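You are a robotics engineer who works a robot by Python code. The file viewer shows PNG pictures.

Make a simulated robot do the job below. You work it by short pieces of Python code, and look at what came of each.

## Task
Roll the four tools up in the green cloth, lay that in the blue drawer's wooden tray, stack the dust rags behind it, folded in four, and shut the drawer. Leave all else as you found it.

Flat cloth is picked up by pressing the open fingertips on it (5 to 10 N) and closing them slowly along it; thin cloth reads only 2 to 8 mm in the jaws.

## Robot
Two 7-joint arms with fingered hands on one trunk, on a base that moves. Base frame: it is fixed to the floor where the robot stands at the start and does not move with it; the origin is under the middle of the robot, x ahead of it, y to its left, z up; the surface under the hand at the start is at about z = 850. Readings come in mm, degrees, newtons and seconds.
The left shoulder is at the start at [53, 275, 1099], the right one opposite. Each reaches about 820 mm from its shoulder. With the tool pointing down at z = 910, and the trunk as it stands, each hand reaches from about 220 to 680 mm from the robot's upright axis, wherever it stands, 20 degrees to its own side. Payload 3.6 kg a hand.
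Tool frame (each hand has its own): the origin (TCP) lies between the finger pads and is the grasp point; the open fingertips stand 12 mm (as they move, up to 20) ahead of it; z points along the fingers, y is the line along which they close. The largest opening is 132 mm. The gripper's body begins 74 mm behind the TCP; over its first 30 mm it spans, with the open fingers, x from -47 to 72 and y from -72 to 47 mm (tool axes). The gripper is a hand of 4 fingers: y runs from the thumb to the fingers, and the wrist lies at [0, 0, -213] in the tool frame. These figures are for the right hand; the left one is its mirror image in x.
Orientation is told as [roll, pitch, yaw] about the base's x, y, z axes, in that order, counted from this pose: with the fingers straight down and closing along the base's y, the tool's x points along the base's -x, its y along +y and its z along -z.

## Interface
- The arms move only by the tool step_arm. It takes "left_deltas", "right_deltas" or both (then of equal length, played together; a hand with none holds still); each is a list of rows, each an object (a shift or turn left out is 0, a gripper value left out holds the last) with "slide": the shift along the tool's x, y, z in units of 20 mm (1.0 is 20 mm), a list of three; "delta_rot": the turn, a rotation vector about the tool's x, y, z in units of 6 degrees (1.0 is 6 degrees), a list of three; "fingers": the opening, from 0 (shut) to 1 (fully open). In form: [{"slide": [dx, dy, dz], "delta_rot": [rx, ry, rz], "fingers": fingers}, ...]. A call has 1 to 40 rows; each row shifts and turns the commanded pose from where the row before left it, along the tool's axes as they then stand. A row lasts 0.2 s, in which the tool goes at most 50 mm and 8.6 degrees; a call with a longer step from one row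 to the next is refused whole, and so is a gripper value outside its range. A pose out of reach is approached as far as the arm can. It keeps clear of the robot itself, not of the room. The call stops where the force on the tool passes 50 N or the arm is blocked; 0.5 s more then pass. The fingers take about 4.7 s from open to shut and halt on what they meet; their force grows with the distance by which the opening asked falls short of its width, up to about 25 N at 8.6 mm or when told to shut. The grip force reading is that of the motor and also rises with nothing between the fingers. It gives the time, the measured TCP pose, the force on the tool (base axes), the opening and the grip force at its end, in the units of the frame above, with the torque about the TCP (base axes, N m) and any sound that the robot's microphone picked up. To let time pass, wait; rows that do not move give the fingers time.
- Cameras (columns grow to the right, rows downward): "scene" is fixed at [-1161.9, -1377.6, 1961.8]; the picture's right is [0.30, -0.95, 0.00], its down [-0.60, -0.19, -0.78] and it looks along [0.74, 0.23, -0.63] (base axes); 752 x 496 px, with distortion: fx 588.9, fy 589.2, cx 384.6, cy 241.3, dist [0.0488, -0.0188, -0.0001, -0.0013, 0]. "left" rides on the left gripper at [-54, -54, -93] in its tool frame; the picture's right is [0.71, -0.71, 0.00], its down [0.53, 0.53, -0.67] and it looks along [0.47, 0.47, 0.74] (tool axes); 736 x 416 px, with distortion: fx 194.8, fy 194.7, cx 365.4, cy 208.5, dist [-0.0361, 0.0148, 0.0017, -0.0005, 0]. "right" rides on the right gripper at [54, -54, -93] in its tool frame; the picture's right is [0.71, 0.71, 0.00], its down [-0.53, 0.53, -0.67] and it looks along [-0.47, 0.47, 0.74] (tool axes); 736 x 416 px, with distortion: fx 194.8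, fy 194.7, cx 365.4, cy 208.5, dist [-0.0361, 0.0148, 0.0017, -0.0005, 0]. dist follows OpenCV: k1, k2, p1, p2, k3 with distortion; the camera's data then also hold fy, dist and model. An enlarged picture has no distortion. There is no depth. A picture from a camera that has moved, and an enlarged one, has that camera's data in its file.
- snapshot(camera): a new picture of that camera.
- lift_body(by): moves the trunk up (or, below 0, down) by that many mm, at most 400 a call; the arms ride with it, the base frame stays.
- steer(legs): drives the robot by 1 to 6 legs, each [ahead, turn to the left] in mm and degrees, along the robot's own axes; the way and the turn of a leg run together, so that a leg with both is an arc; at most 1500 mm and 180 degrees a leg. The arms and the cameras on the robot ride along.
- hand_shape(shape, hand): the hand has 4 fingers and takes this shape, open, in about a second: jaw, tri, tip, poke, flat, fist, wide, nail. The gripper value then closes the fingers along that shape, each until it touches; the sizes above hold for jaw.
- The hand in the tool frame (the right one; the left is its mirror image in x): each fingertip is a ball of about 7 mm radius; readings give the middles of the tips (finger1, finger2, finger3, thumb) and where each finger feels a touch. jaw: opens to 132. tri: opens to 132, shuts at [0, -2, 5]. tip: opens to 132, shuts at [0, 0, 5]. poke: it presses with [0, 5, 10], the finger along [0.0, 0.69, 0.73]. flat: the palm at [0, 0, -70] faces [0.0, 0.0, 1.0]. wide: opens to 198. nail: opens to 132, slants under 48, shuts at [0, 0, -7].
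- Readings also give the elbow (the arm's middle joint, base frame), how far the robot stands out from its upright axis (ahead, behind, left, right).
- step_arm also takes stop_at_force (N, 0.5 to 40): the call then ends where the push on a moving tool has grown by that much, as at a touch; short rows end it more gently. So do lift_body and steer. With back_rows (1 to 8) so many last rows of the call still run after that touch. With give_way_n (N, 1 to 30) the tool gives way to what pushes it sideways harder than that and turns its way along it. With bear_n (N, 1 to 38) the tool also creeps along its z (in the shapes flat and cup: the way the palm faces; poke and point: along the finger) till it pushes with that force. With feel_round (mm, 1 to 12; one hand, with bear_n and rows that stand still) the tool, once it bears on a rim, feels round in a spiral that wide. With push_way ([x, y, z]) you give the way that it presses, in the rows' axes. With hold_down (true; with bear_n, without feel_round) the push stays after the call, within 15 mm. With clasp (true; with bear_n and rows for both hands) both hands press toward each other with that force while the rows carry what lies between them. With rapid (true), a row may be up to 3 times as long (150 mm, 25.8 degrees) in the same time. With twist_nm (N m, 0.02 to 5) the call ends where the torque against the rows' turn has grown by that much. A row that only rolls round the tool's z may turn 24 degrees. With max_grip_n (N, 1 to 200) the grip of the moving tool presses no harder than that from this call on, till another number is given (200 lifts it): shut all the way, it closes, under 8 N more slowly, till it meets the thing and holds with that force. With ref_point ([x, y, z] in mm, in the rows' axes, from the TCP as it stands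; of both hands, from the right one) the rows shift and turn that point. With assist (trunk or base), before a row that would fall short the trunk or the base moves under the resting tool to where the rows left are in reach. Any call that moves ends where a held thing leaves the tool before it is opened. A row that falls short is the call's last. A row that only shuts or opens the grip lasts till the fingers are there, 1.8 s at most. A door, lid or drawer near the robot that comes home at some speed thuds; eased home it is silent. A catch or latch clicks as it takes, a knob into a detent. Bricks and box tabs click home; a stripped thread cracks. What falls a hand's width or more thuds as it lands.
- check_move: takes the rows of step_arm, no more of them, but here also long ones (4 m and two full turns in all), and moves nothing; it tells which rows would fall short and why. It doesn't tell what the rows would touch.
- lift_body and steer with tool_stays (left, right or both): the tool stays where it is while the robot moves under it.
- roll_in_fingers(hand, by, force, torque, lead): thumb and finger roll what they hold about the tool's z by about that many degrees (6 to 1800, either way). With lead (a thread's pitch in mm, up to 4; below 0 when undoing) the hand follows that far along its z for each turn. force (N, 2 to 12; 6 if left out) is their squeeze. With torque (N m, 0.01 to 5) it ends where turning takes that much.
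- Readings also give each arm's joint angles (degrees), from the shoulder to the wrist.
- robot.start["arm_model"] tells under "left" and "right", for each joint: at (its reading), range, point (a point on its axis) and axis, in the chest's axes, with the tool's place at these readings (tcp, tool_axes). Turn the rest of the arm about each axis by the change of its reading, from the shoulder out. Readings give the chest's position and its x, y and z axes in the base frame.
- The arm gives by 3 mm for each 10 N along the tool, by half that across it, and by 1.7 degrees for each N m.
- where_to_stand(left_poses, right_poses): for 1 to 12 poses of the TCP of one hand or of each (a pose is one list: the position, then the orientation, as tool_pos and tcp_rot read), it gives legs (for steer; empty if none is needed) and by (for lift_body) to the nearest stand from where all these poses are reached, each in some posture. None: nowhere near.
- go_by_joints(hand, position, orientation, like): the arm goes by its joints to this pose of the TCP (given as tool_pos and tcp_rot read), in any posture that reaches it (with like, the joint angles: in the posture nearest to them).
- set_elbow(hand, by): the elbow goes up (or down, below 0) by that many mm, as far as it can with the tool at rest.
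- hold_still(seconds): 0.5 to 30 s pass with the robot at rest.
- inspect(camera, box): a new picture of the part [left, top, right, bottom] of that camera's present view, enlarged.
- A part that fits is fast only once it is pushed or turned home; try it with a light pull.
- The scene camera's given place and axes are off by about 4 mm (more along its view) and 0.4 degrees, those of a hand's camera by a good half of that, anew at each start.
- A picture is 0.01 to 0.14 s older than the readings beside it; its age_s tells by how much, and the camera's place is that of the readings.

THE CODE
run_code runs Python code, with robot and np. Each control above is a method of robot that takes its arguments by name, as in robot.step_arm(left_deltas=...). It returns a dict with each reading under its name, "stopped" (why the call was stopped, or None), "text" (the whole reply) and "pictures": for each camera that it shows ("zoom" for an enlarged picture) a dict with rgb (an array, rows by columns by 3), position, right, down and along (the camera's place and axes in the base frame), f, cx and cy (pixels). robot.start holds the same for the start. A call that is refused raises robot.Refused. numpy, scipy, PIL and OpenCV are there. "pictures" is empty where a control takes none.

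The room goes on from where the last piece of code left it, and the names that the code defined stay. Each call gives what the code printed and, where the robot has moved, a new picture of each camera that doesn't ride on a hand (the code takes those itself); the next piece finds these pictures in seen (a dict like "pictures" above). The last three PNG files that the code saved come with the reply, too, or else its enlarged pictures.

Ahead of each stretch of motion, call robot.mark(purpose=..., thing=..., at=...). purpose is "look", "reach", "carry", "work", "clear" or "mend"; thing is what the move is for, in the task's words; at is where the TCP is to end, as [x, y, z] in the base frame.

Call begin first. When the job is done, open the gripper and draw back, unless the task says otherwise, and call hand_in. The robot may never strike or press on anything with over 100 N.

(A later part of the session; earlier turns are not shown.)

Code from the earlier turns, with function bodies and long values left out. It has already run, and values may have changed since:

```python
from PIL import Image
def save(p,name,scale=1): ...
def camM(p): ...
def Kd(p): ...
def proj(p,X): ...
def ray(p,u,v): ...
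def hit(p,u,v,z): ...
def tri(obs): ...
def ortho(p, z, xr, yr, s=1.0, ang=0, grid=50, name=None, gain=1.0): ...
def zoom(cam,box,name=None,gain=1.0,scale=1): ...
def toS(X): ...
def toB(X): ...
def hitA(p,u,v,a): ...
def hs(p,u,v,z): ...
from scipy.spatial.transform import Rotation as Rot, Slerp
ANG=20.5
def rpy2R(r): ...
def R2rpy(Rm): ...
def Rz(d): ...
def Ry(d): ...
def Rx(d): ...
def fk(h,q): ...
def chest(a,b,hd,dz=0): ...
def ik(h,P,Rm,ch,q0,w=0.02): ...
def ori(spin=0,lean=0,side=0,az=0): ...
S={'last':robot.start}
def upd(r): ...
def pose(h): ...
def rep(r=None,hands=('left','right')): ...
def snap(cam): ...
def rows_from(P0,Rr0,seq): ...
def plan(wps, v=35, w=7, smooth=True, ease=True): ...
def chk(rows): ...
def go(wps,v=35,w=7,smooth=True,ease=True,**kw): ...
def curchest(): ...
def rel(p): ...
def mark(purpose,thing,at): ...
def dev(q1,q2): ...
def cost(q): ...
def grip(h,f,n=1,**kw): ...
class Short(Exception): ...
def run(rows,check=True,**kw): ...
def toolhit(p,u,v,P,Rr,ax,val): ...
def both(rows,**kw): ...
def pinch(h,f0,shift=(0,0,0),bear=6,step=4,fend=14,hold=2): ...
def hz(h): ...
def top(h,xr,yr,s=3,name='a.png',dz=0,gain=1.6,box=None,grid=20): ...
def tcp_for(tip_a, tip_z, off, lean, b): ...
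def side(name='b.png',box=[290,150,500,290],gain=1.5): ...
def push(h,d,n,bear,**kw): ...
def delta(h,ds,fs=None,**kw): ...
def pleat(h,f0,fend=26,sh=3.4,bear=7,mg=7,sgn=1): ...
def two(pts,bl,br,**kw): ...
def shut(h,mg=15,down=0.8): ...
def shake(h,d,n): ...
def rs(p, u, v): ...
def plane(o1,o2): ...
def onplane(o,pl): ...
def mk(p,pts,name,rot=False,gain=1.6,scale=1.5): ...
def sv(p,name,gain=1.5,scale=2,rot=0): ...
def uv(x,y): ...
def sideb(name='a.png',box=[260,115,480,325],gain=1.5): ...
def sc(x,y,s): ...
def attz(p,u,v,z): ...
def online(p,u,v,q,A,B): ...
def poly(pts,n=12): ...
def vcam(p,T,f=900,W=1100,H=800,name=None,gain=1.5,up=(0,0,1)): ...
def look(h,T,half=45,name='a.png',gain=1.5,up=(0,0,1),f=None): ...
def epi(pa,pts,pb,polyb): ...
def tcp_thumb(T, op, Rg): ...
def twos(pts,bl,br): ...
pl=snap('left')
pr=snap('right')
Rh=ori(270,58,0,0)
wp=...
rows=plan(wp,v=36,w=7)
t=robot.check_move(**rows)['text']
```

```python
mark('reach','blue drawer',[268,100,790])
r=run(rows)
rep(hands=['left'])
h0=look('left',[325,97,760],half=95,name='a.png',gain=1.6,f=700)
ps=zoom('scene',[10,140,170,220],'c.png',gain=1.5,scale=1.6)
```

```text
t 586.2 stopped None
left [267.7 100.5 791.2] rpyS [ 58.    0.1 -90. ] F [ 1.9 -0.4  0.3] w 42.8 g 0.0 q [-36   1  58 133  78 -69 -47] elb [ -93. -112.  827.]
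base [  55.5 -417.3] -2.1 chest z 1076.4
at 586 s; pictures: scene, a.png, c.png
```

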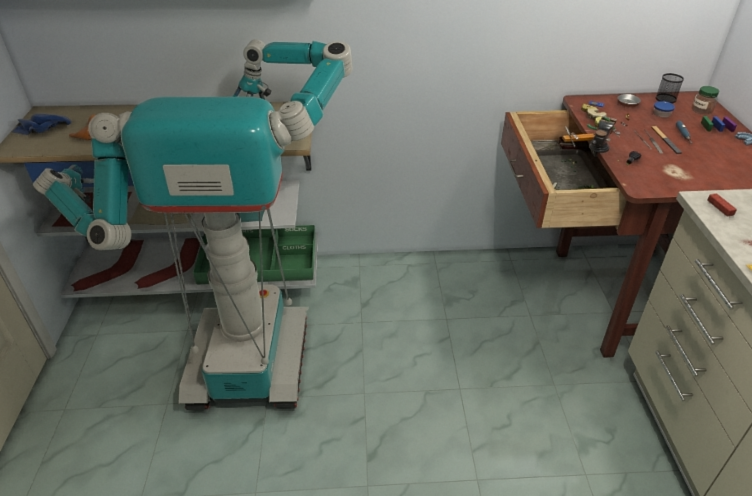

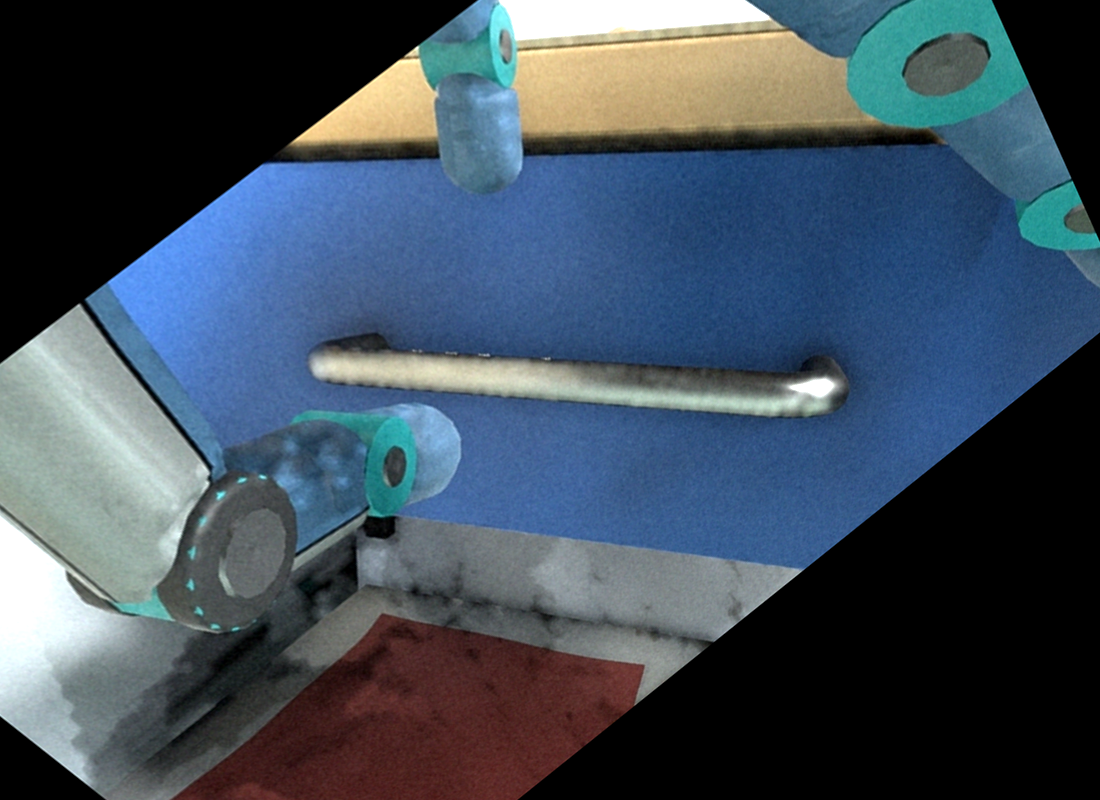

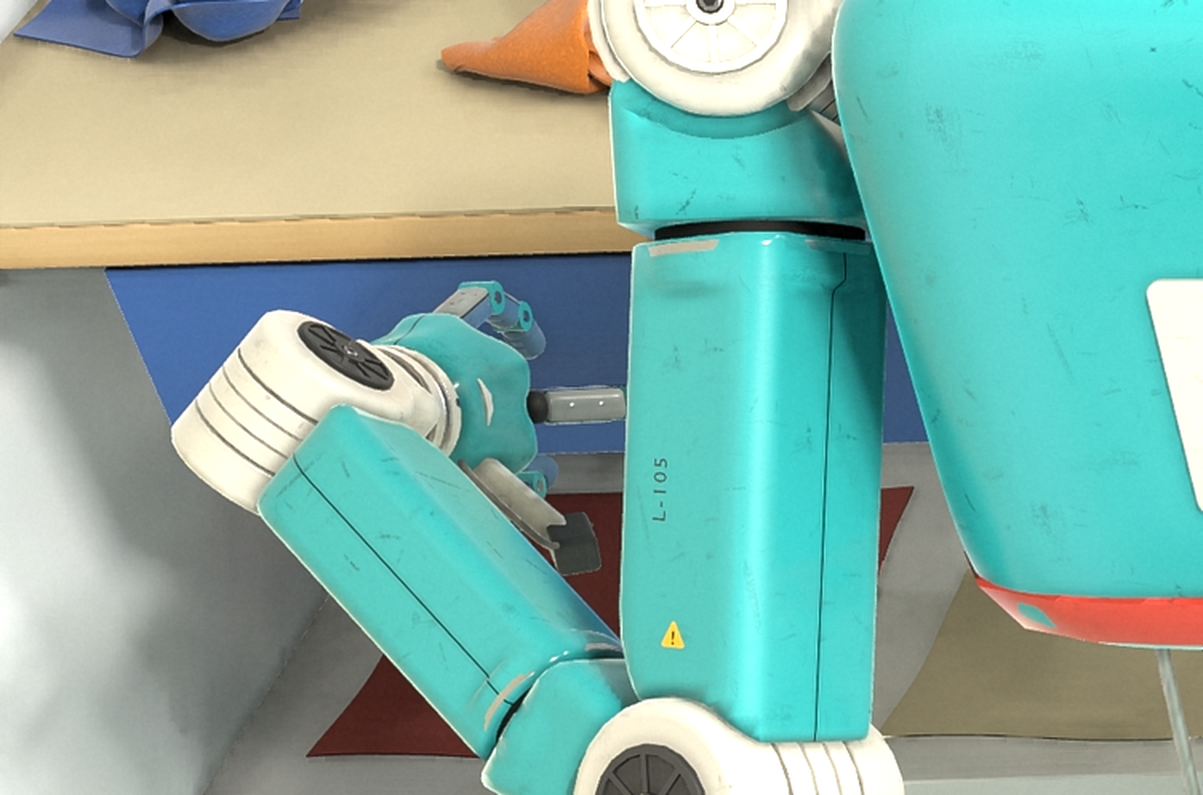

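```python
p0=robot.start['pictures']['scene']
im=Image.fromarray(p0['rgb'][165:195,60:120]).resize((1200,600),Image.BICUBIC);im.save('a.png')
for a in (315,322,330):
    print(a,hitA(h0,328,361,a).round(),hitA(h0,570,380,a).round(),hitA(h0,825,393,a).round())
print('posts on front',[hitA(h0,*q,352).round() for q in [(370,350),(820,372)]])
print('shelf edge',hs(h0,630,36,848.5),hitA(h0,630,36,348),hitA(h0,630,135,348), 'drawer top/bot',hitA(h0,630,153,352),hitA(h0,630,546,352))
```

```text
315 [315. 154. 769.] [315.  89. 767.] [315.  33. 767.]
322 [322. 159. 768.] [322.  91. 766.] [322.  33. 766.]
330 [330. 165. 766.] [330.  93. 764.] [330.  32. 765.]
posts on front [array([352., 164., 767.]), array([352.,  32., 766.])]
shelf edge [343.7  82.2 848.5] [348.   83.1 849.7] [348.   82.5 826.1] drawer top/bot [352.   83.2 822.3] [352.   80.6 711.7]
at 586 s; pictures: a.png
```

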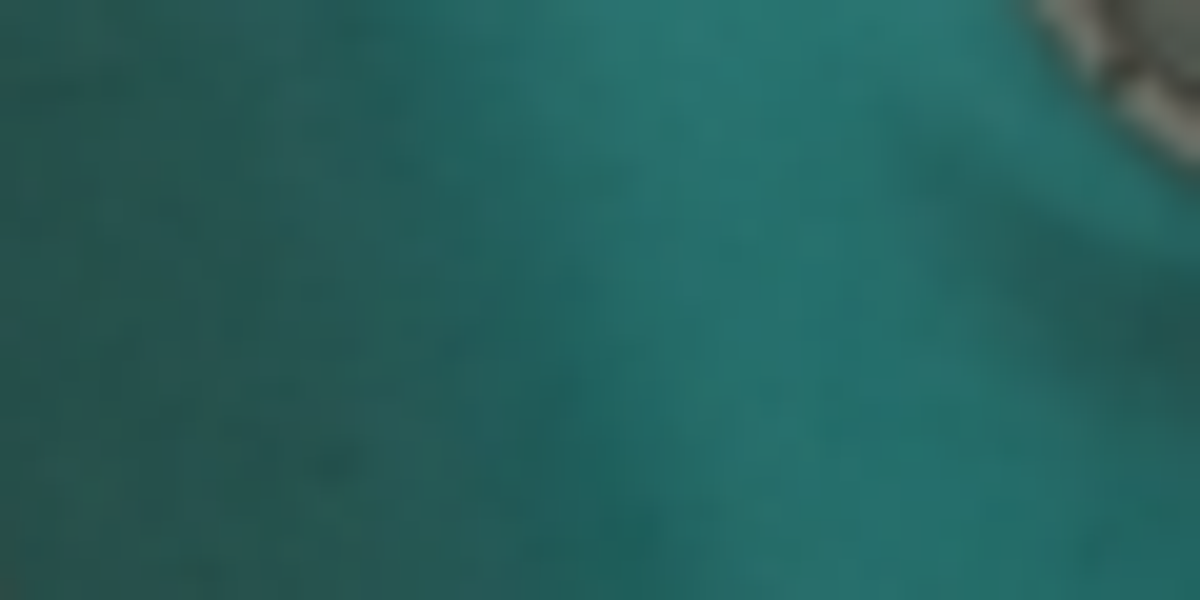

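```python
Rh=ori(270,68,0,0)
mark('reach','blue drawer',[326,98,766])
r=go({'left':[([300,98,774],Rh,28)]},v=16)
h1=look('left',[327,98,766],half=95,name='a.png',gain=1.6,f=700)
r=go({'left':[([326.5,98,766],Rh,28)]},v=7,ease=False,stop_at_force=4)
h2=look('left',[327,98,766],half=80,name='b.png',gain=1.6,f=900)
rep(hands=['left'])
```

```text
t 589.2 stopped None
left [326.8  97.7 766.4] rpyS [ 68.2  -0.1 -90.1] F [ 1.8 -0.7  0. ] w 28.8 g 0.1 q [-27  -3  54 125  78 -62 -57] elb [ -45. -127.  798.]
base [  55.5 -417.3] -2.1 chest z 1076.5
at 589 s; pictures: scene, a.png, b.png
```

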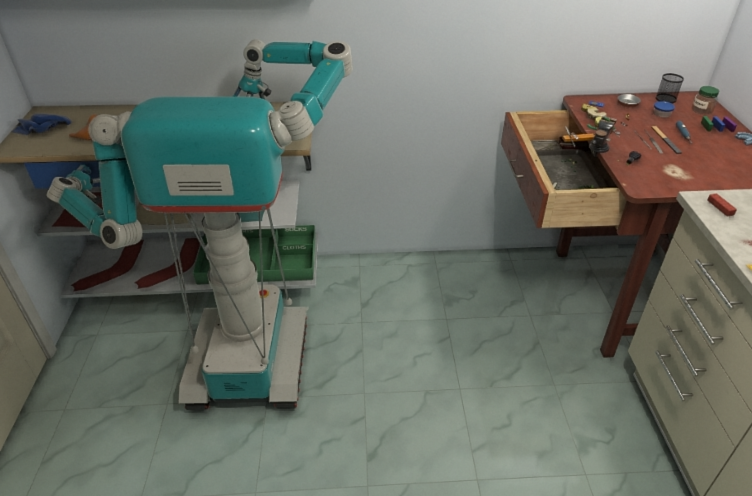

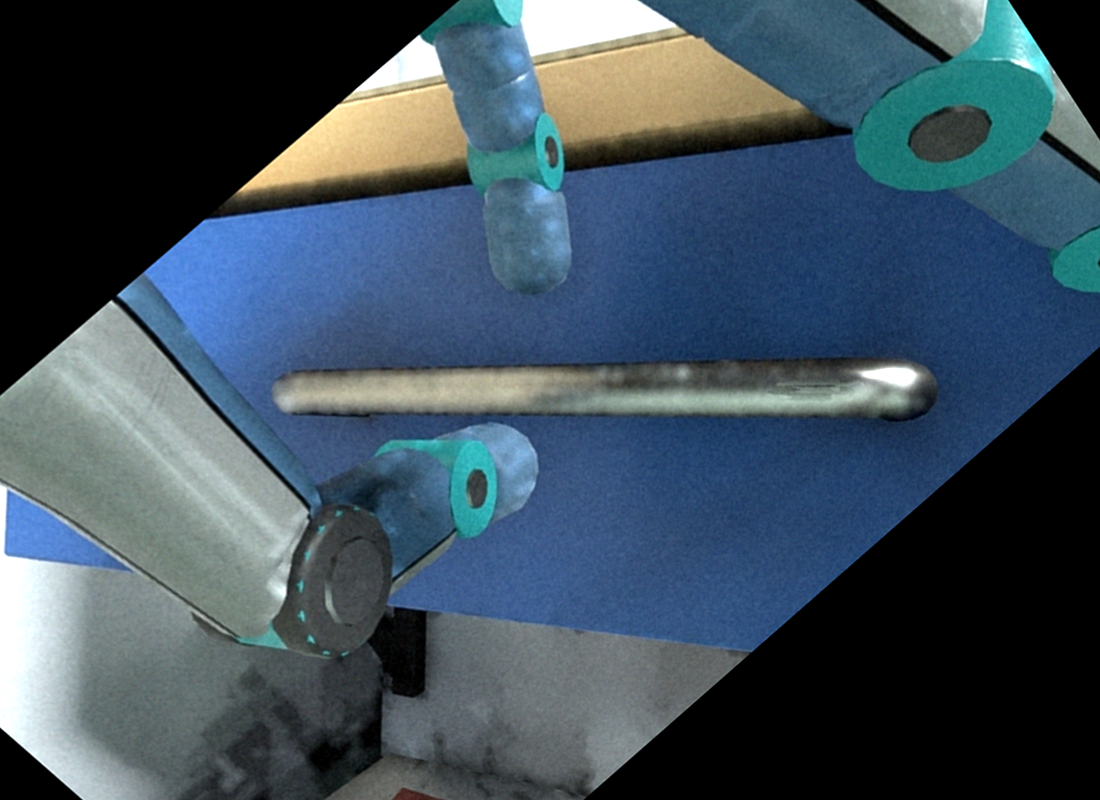

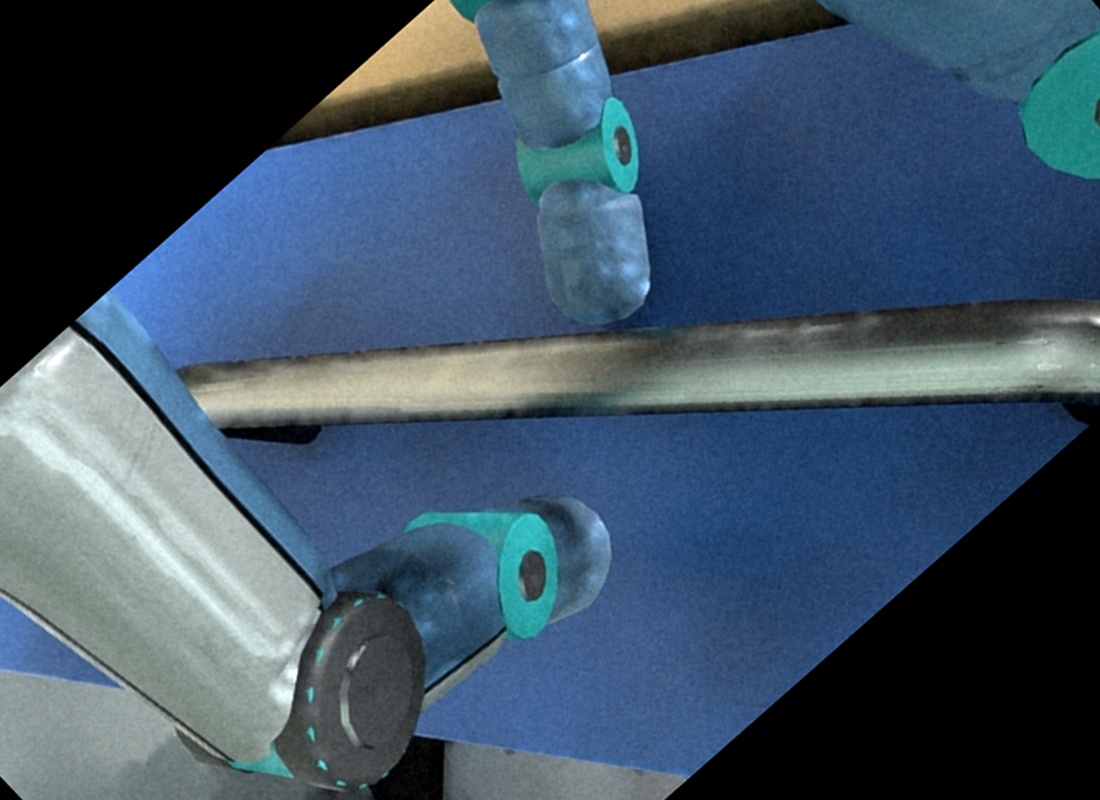

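```python
A_,e=tri([(h0,328,361),(h1,293,393)]);B_,e2=tri([(h0,825,393),(h1,910,391)]);print(toS(A_),toS(B_),e,e2)
M=online(h2,600,373,h0,(328,361),(825,393));print(M)
P,Rr=pose('left');print((Rr.T@(toB(M)-P)).round(1),np.round(S['last']['left_fingertips'],1))
```

```text
[317.2 156.1 768.3] [321.2  32.6 766.2] [0.27648507344752676, 0.2764850734476606] [0.315358203084265, 0.3153582030842651]
[317.2  86.3 767.6]
[-11.4  -2.5  -9.3] [[-94.6  -0.4  -8.2]
 [ -1.1  21.    5.3]
 [ 95.9   0.1  -9.2]
 [  0.3 -22.2   4.9]]
at 589 s; pictures: none, as the robot has not moved
```

```python
r=delta('left',[[-3,0,1.5]],[20],max_grip_n=25)
r=grip('left',0,n=2)
print(np.round(r['left_fingertips'],1),r['left_grasp_force'],r['left_gripper_width'],r.get('left_touch'))
mark('work','blue drawer',[120,98,768])
r=delta('left',[[-4,0,0],[-8,0,0]]+[[-12,0,0]]*2,give_way_n=6)
rep(hands=['left'])
if r['stopped'] is None and abs(toS(r['left_force'])[0])<25:
    r=delta('left',[[-10,0,0]]+[[-16,0,0]]*9+[[-10,0,0],[-5,0,0]],give_way_n=6)
    rep(hands=['left'])
ps=zoom('scene',[0,130,190,260],'c.png',gain=1.5,scale=1.6)
```

```text
[[-96.3   0.3  -8.8]
 [  0.    4.5   4.5]
 [ 96.5   0.5  -8.8]
 [ -0.1 -11.3   5.3]] 14.9 3.2 None
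t 593.1 stopped None
left [289.   97.7 766.3] rpyS [ 68.1  -0.2 -90.3] F [ 5.5 -0.7  0.2] w 2.9 g 24.7 q [-32  -4  56 125  85 -63 -62] elb [ -70. -139.  811.]
base [  55.5 -417.3] -2.1 chest z 1076.5
t 595.9 stopped None
left [121.1  97.  765.8] rpyS [ 68.1  -0.4 -90.3] F [ 5.7 -1.5  0.1] w 2.5 g 24.8 q [-53  -8  60 115 114 -71 -86] elb [-154. -177.  887.]
base [  55.5 -417.3] -2.1 chest z 1076.4
left_touch [None, None, [68.5, -1.4, -4.2], None]
at 596 s; pictures: scene, c.png
```

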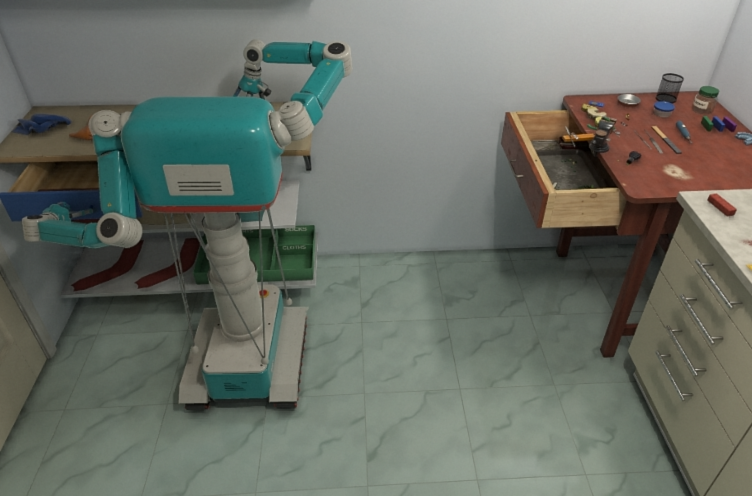

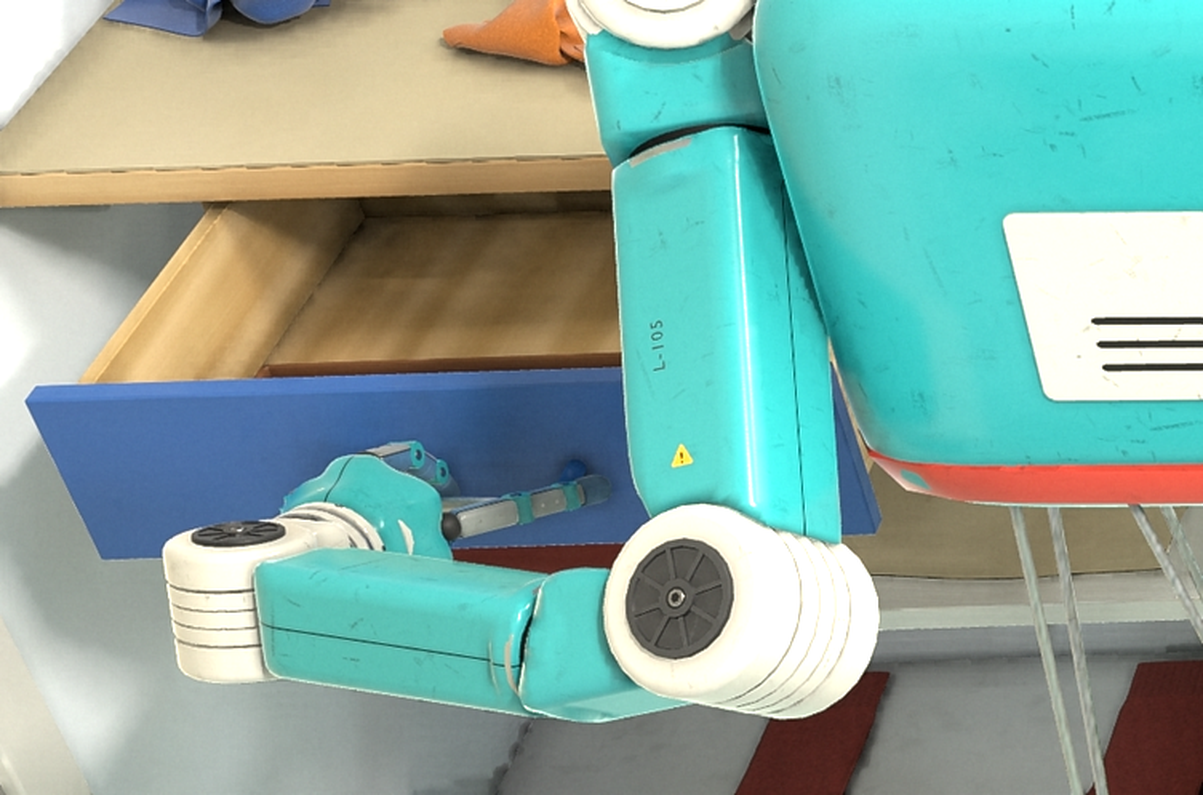

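```python
print('floor back-left',hs(ps,*sc(362,218,1.6),720).round(),'tray rim left',[hs(ps,*sc(265,367,1.6),z).round() for z in (740,755)],'front top left',hs(ps,*sc(36,388,1.6),822).round(),'front right bottom',hs(ps,*sc(877,533,1.6),711).round())
r=delta('left',[[-5,0,0]]*20,stop_at_force=8,give_way_n=8)
rep(hands=['left'])
ps=zoom('scene',[0,130,190,260],'c.png',gain=1.5,scale=1.6)
```

```text
floor back-left [491. 297. 720.] tray rim left [array([290., 273., 740.]), array([268., 259., 755.])] front top left [151. 314. 822.] front right bottom [ 144. -118.  711.]
t 600.3 stopped None
left [ 21.7  96.7 764.9] rpyS [ 68.4  -0.1 -90.2] F [ 5.9 -1.6  0.3] w 2.5 g 25.0 q [-60  -7  62 102 125 -81 -99] elb [-178. -182.  921.]
base [  55.5 -417.3] -2.1 chest z 1076.0
left_touch [None, None, [67.9, -0.9, -4.3], None]
at 600 s; pictures: scene, c.png
```

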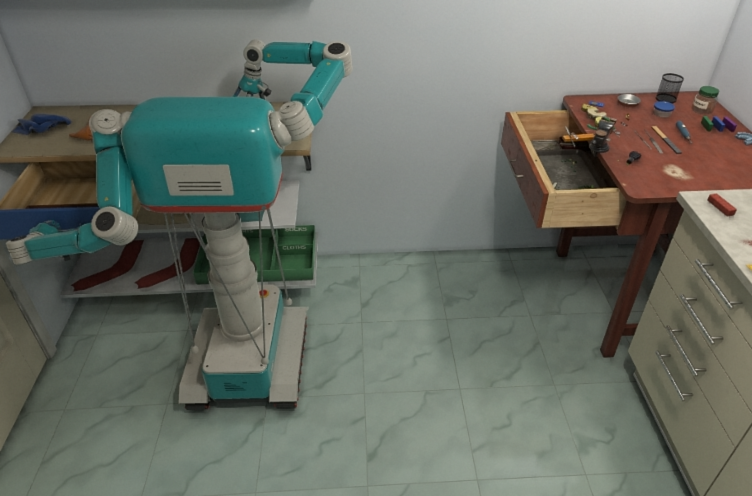

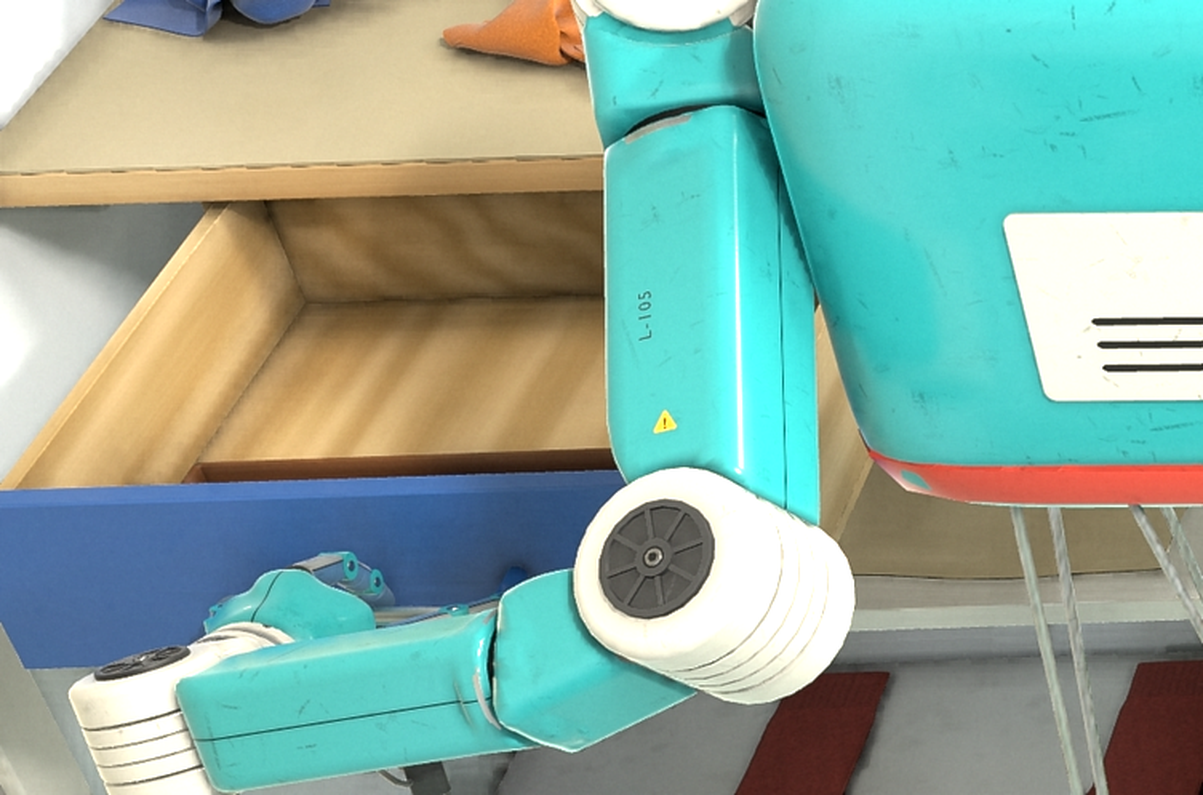

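```python
mark('clear','blue drawer',[130,150,940])
r=grip('left',30)
wp={'left':[([-12,97,775],None,40),([-15,130,880],ori(268,45,0),44),([130,150,945],ori(250,10,0),44)]}
rows=plan(wp,v=[18,30,32],w=7);t=robot.check_move(**rows)['text'];print(t[:300])
r=run(rows);rep(hands=['left'])
d0=snap('left');sv(d0,'a.png',rot=180,gain=1.5)
ortho(d0,740,(30,400),(-130,330),2.5,ang=ANG,name='b.png',gain=1.5,grid=20)
```

```text
every row is in reach
left fingertips at the last pose, as now bent (base frame): [[67.0, 95.0, 945.0], [88.0, 186.0, 944.0], [64.0, 281.0, 960.0], [46.0, 186.0, 936.0]]
t 605.3 stopped None
left [127.8 150.9 946.1] rpyS [   9.2    3.2 -109.6] F [ 1.5 -0.3  0.1] w 42.1 g 0.1 q [ -62   42   87  132   98 -107  -33] elb [-151.   62. 1027.]
base [  55.4 -417.3] -2.1 chest z 1077.4
at 605 s; pictures: scene, a.png, b.png
```

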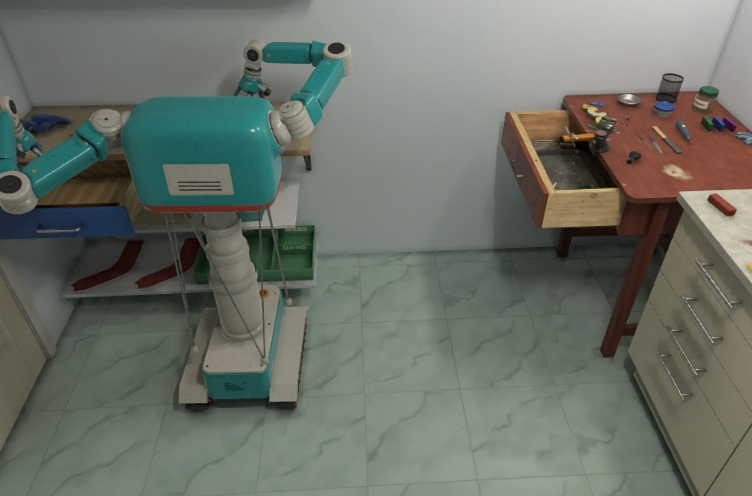

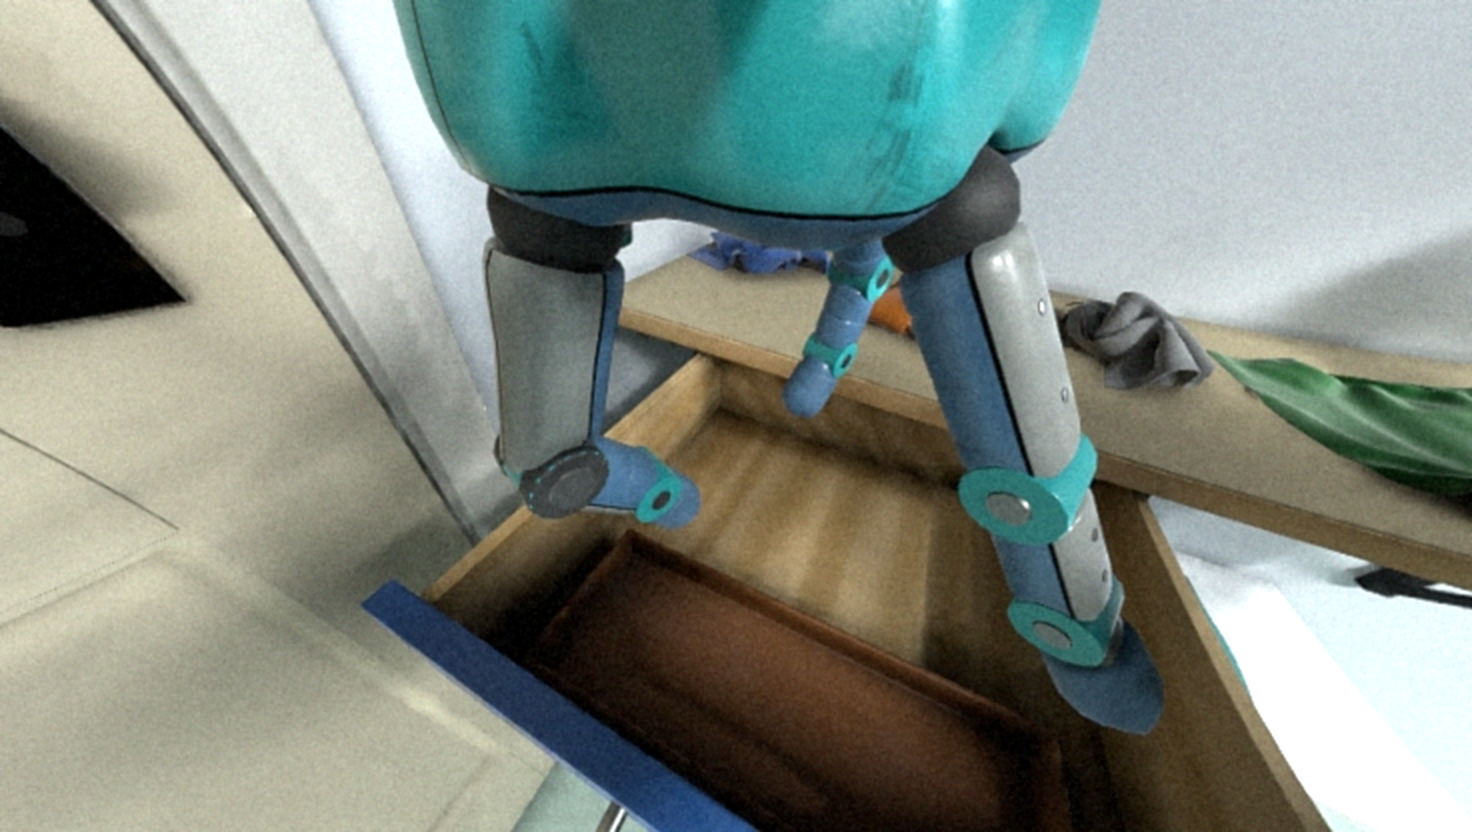

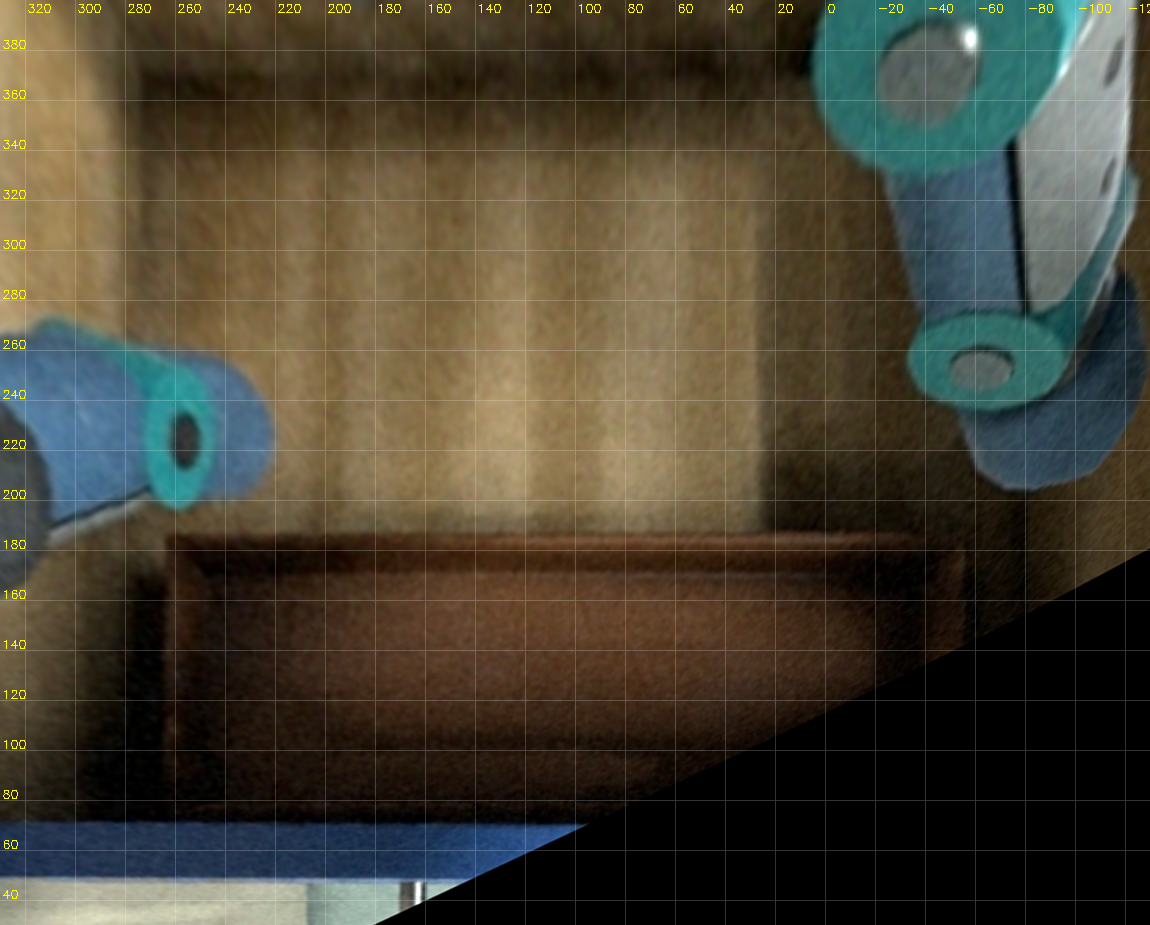

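```python
for nm,a,b in [('tray rim back-left',(198,464),(631,529)),('floor back-left',(305,302),(717,408)),('wall top left at shelf',(207,203),(700,355))]:
    X,e=tri([(ps,*sc(*a,1.6)),(d0,*uv(*b))]);print(nm,toS(X).round(),np.round(e,1))
print('right wall top',hs(d0,*uv(1140,500),815).round(),hs(d0,*uv(1155,500),815).round(),hs(d0,*uv(1310,830),815).round())
print('front top',hs(d0,*uv(395,582),822).round(),hs(d0,*uv(362,604),822).round(),hs(d0,*uv(755,828),822).round())
for z in (735,740,745): print(z,hs(d0,*uv(631,529),z).round(),hs(d0,*uv(1058,738),z).round())
```

```text
tray rim back-left [182. 262. 746.] [3.8 3.8]
floor back-left [365. 276. 739.] [2.7 2.7]
wall top left at shelf [257. 240. 877.] [4.1 4.1]
right wall top [344. -96. 815.] [ 350. -107.  815.] [162. -94. 815.]
front top [ 63. 307. 822.] [ 49. 309. 822.] [ 63. 104. 822.]
735 [189. 264. 735.] [187. -59. 735.]
740 [187. 262. 740.] [184. -56. 740.]
745 [184. 259. 745.] [182. -53. 745.]
at 605 s; pictures: none, as the robot has not moved
```

```python
def gbj(h,P,Rm,like=None):
    kw={} if like is None else {'like':list(map(float,like))}
    return upd(robot.go_by_joints(hand=h,position=[float(x) for x in toB(np.array(P,float))],orientation=[float(x) for x in R2rpy(Rm)],**kw))
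mark('reach','orange tool',[522,-520,866])
r=upd(robot.hand_shape(shape='jaw',hand='right'))
try:
    r=gbj('right',[522,-520,960],ori(-45),like=[95,42,-70,95,105,-85,15])
    rep(hands=['right'])
except robot.Refused as e: print('refused',e)
```

```text
t 611.9 stopped None
right [ 521.6 -520.   960.2] rpyS [  0.    0.  -45.3] F [-0.3  0.4  0.6] w 131.4 g 0.0 q [ 99  40 -74  92 101 -92  25] elb [ 397. -780. 1158.]
base [  55.5 -417.3] -2.1 chest z 1075.3
at 612 s; pictures: scene
```

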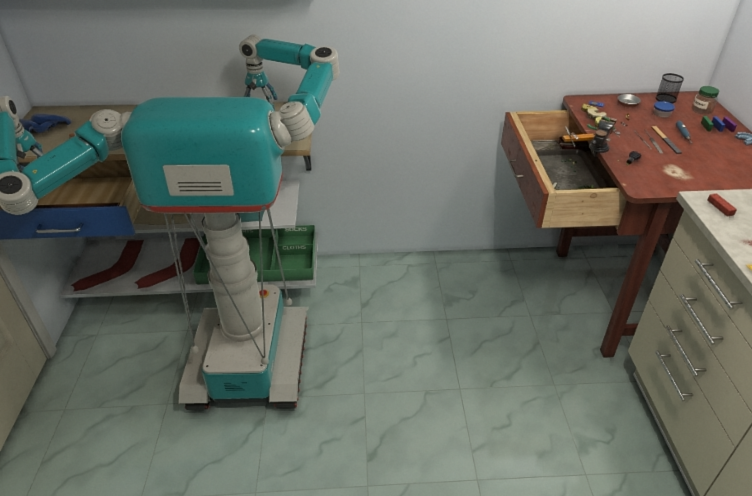

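```python
p=top('right',(400,700),(-700,-460),s=3.5,name='a.png',dz=7,gain=1.3)
ortho(p,hz('right'),(360,680),(-500,-180),3,ang=ANG,name='b.png',gain=1.4,grid=20)
```

```text
at 612 s; pictures: a.png, b.png
```

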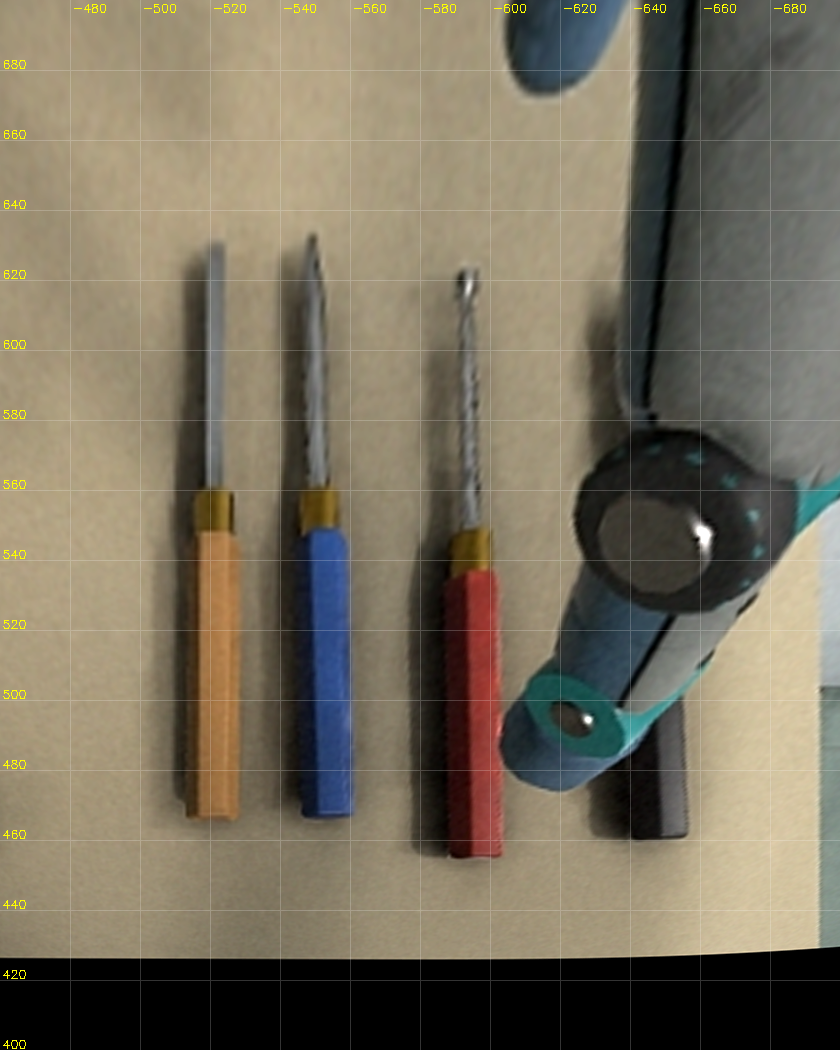

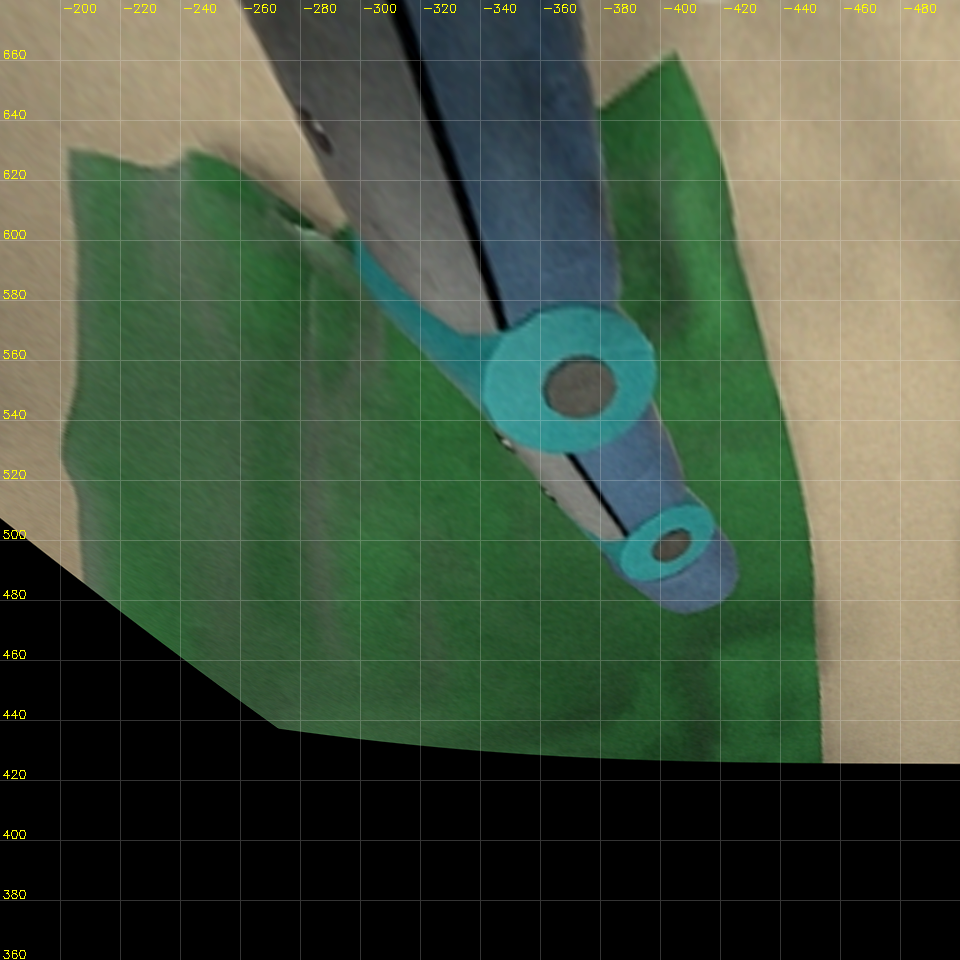

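```python
def pick_tool(a,b,name,op=34,spin=-45,via=None):
    mark('reach',name,[a,b,866])
    w=(via or [])+[([a,b,900],ori(spin),op),([a,b,872],ori(spin),op)]
    r=go({'right':w},v=[26]*(len(w)-1)+[14],w=7)
    r=delta('right',[[0,0,-3]]*4,stop_at_force=3)
    r=grip('right',0,n=2,max_grip_n=9)
    t=r.get('right_touch');print(name,toS(r['right_tool_pos']),r['right_gripper_width'],t)
    return t is not None and sum(x is not None for x in t)>=3
r=go({'right':[([523,-519,935],None,34)]},v=3,ease=False)
ok=pick_tool(523,-519,'orange tool')
if ok:
    mark('carry','orange tool',[457,-303,868])
    r=go({'right':[([520,-515,900],None,None),([470,-380,915],ori(-100),None),([457,-303,900],ori(-135),None),([457,-303,875],ori(-135),None)]},v=[18,26,22,14],w=7)
    r=delta('right',[[0,0,-3]]*4,stop_at_force=2.5)
    rep(hands=['right'])
    p=top('right',(380,560),(-460,-200),s=4,name='a.png',dz=7,gain=1.4)
```

```text
orange tool [ 522.7 -519.5  866.1] 19.4 [[14.2, -3.3, 5.2], [-3.2, 12.7, 4.7], [-11.9, 2.7, 4.5], [3.1, -11.4, 3.4]]
t 624.0 stopped stopped in row 4 (right hand): the force on the tool changed by as much as was asked; the commanded pose now lies on the row's line, as far along as the tool got
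right [ 457.7 -302.6  865.6] rpyS [   0.2    0.1 -135.2] F [-0.8  0.1  1.9] w 19.4 g 9.1 q [102   3 -81  69  97 -82 129] elb [ 395. -583. 1114.]
base [  55.5 -417.3] -2.1 chest z 1074.4
right_touch [[14.4, -3.2, 5.7], [-3.2, 12.9, 4.6], [-12.5, 3.0, 3.6], [1.9, -10.8, 3.6]]
at 624 s; pictures: scene, a.png
```

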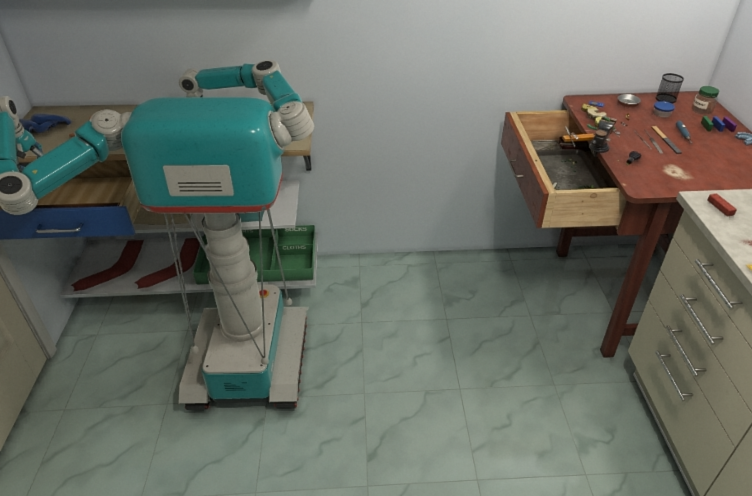

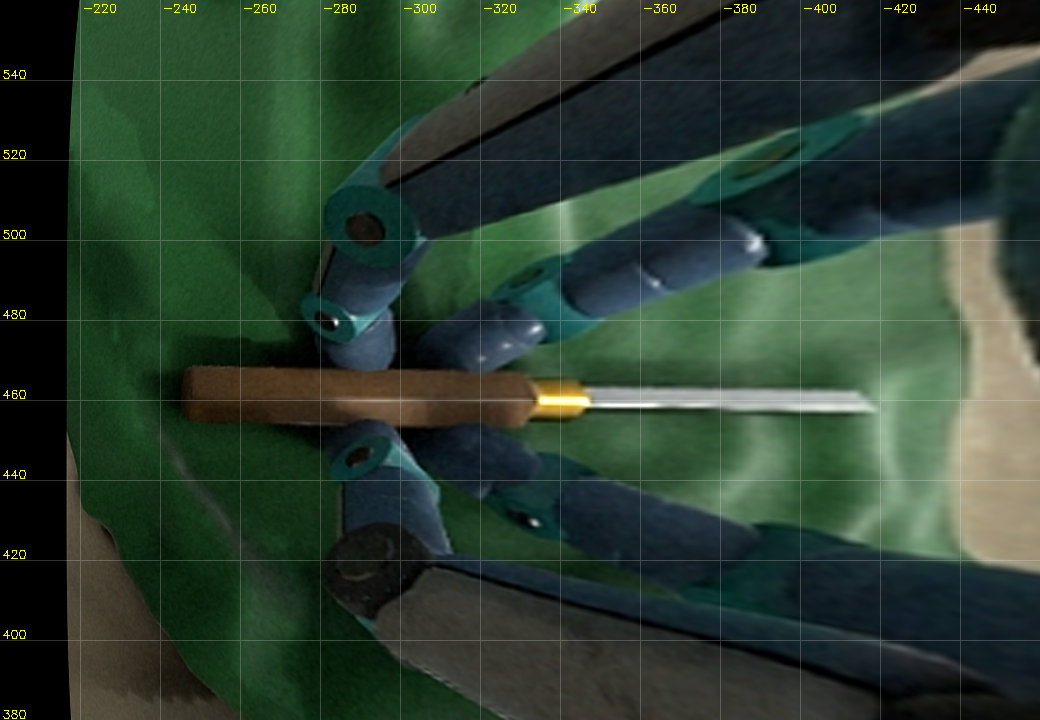

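```python
r=grip('right',30)
ok=pick_tool(524,-552,'blue tool',op=38,via=[([457,-305,900],None,34),([485,-430,925],ori(-90),38)])
if ok:
    mark('carry','blue tool',[471,-359,877])
    r=go({'right':[([522,-548,900],None,None),([485,-430,915],ori(5),None),([471,-359,900],ori(45),None),([471,-359,882],ori(45),None)]},v=[18,26,22,12],w=7)
    rep(hands=['right'])
    p=top('right',(400,560),(-460,-200),s=4,name='a.png',dz=8,gain=1.4)
```

```text
blue tool [ 524.1 -552.2  866.8] 19.8 [[14.6, -3.2, 6.9], [-1.8, 13.4, 5.7], [-13.4, 2.7, 5.9], [4.0, -13.0, 6.7]]
t 636.4 stopped None
right [ 470.1 -358.8  880.9] rpyS [-0.1  0.  45.3] F [-0.5  0.4  0.7] w 19.8 g 9.1 q [ 97  13 -75  80  92 -88 -51] elb [ 411. -642. 1103.]
base [  55.5 -417.3] -2.1 chest z 1073.3
right_touch [[11.9, -3.3, 8.8], [-3.2, 11.9, 7.2], [-12.7, 3.0, 8.2], [2.2, -10.9, 6.3]]
at 636 s; pictures: scene, a.png
```

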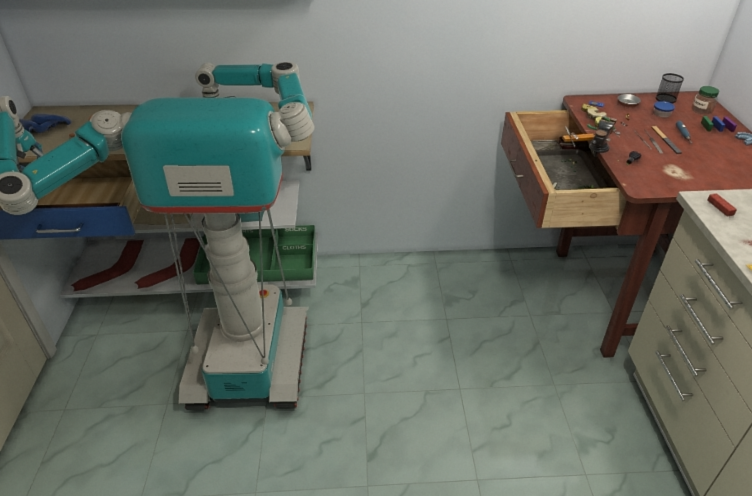

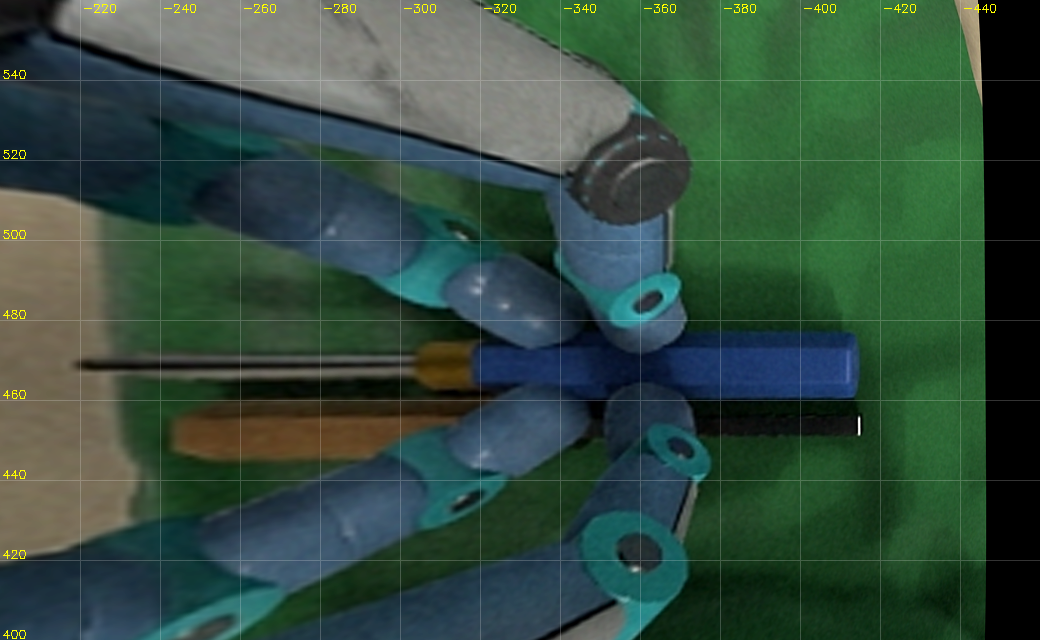

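```python
r=delta('right',[[-1.5,0,-2.5],[-1.5,0,-2.5]],stop_at_force=2)
r=grip('right',28)
p=top('right',(400,560),(-460,-200),s=4,name='a.png',dz=8,gain=1.4)
ok=pick_tool(512,-594,'red tool',op=38,via=[([468,-361,905],None,34),([485,-480,925],ori(0),38)])
if ok:
    mark('carry','red tool',[486,-303,877])
    r=go({'right':[([510,-588,900],None,None),([495,-420,918],ori(-95),None),([487,-303,902],ori(-135),None),([487,-303,882],ori(-135),None)]},v=[18,26,22,12],w=7)
    rep(hands=['right'])
    p=top('right',(400,560),(-460,-200),s=4,name='b.png',dz=8,gain=1.4)
```

```text
red tool [ 511.8 -594.   866. ] 19.1 [[13.2, -4.4, 5.2], [-3.2, 12.9, 5.4], [-12.1, 3.0, 3.8], [3.4, -11.1, 4.6]]
t 649.2 stopped None
right [ 488.1 -302.8  881.9] rpyS [   0.2    0.  -135.3] F [-0.5  0.3  0.7] w 18.7 g 9.0 q [103   2 -78  60  97 -86 122] elb [ 392. -574. 1115.]
base [  55.5 -417.3] -2.1 chest z 1075.4
right_touch [[13.2, -2.9, 5.7], [-3.6, 13.2, 4.8], [-11.4, 2.4, 4.4], [2.6, -12.7, 4.6]]
at 649 s; pictures: scene, a.png, b.png
```

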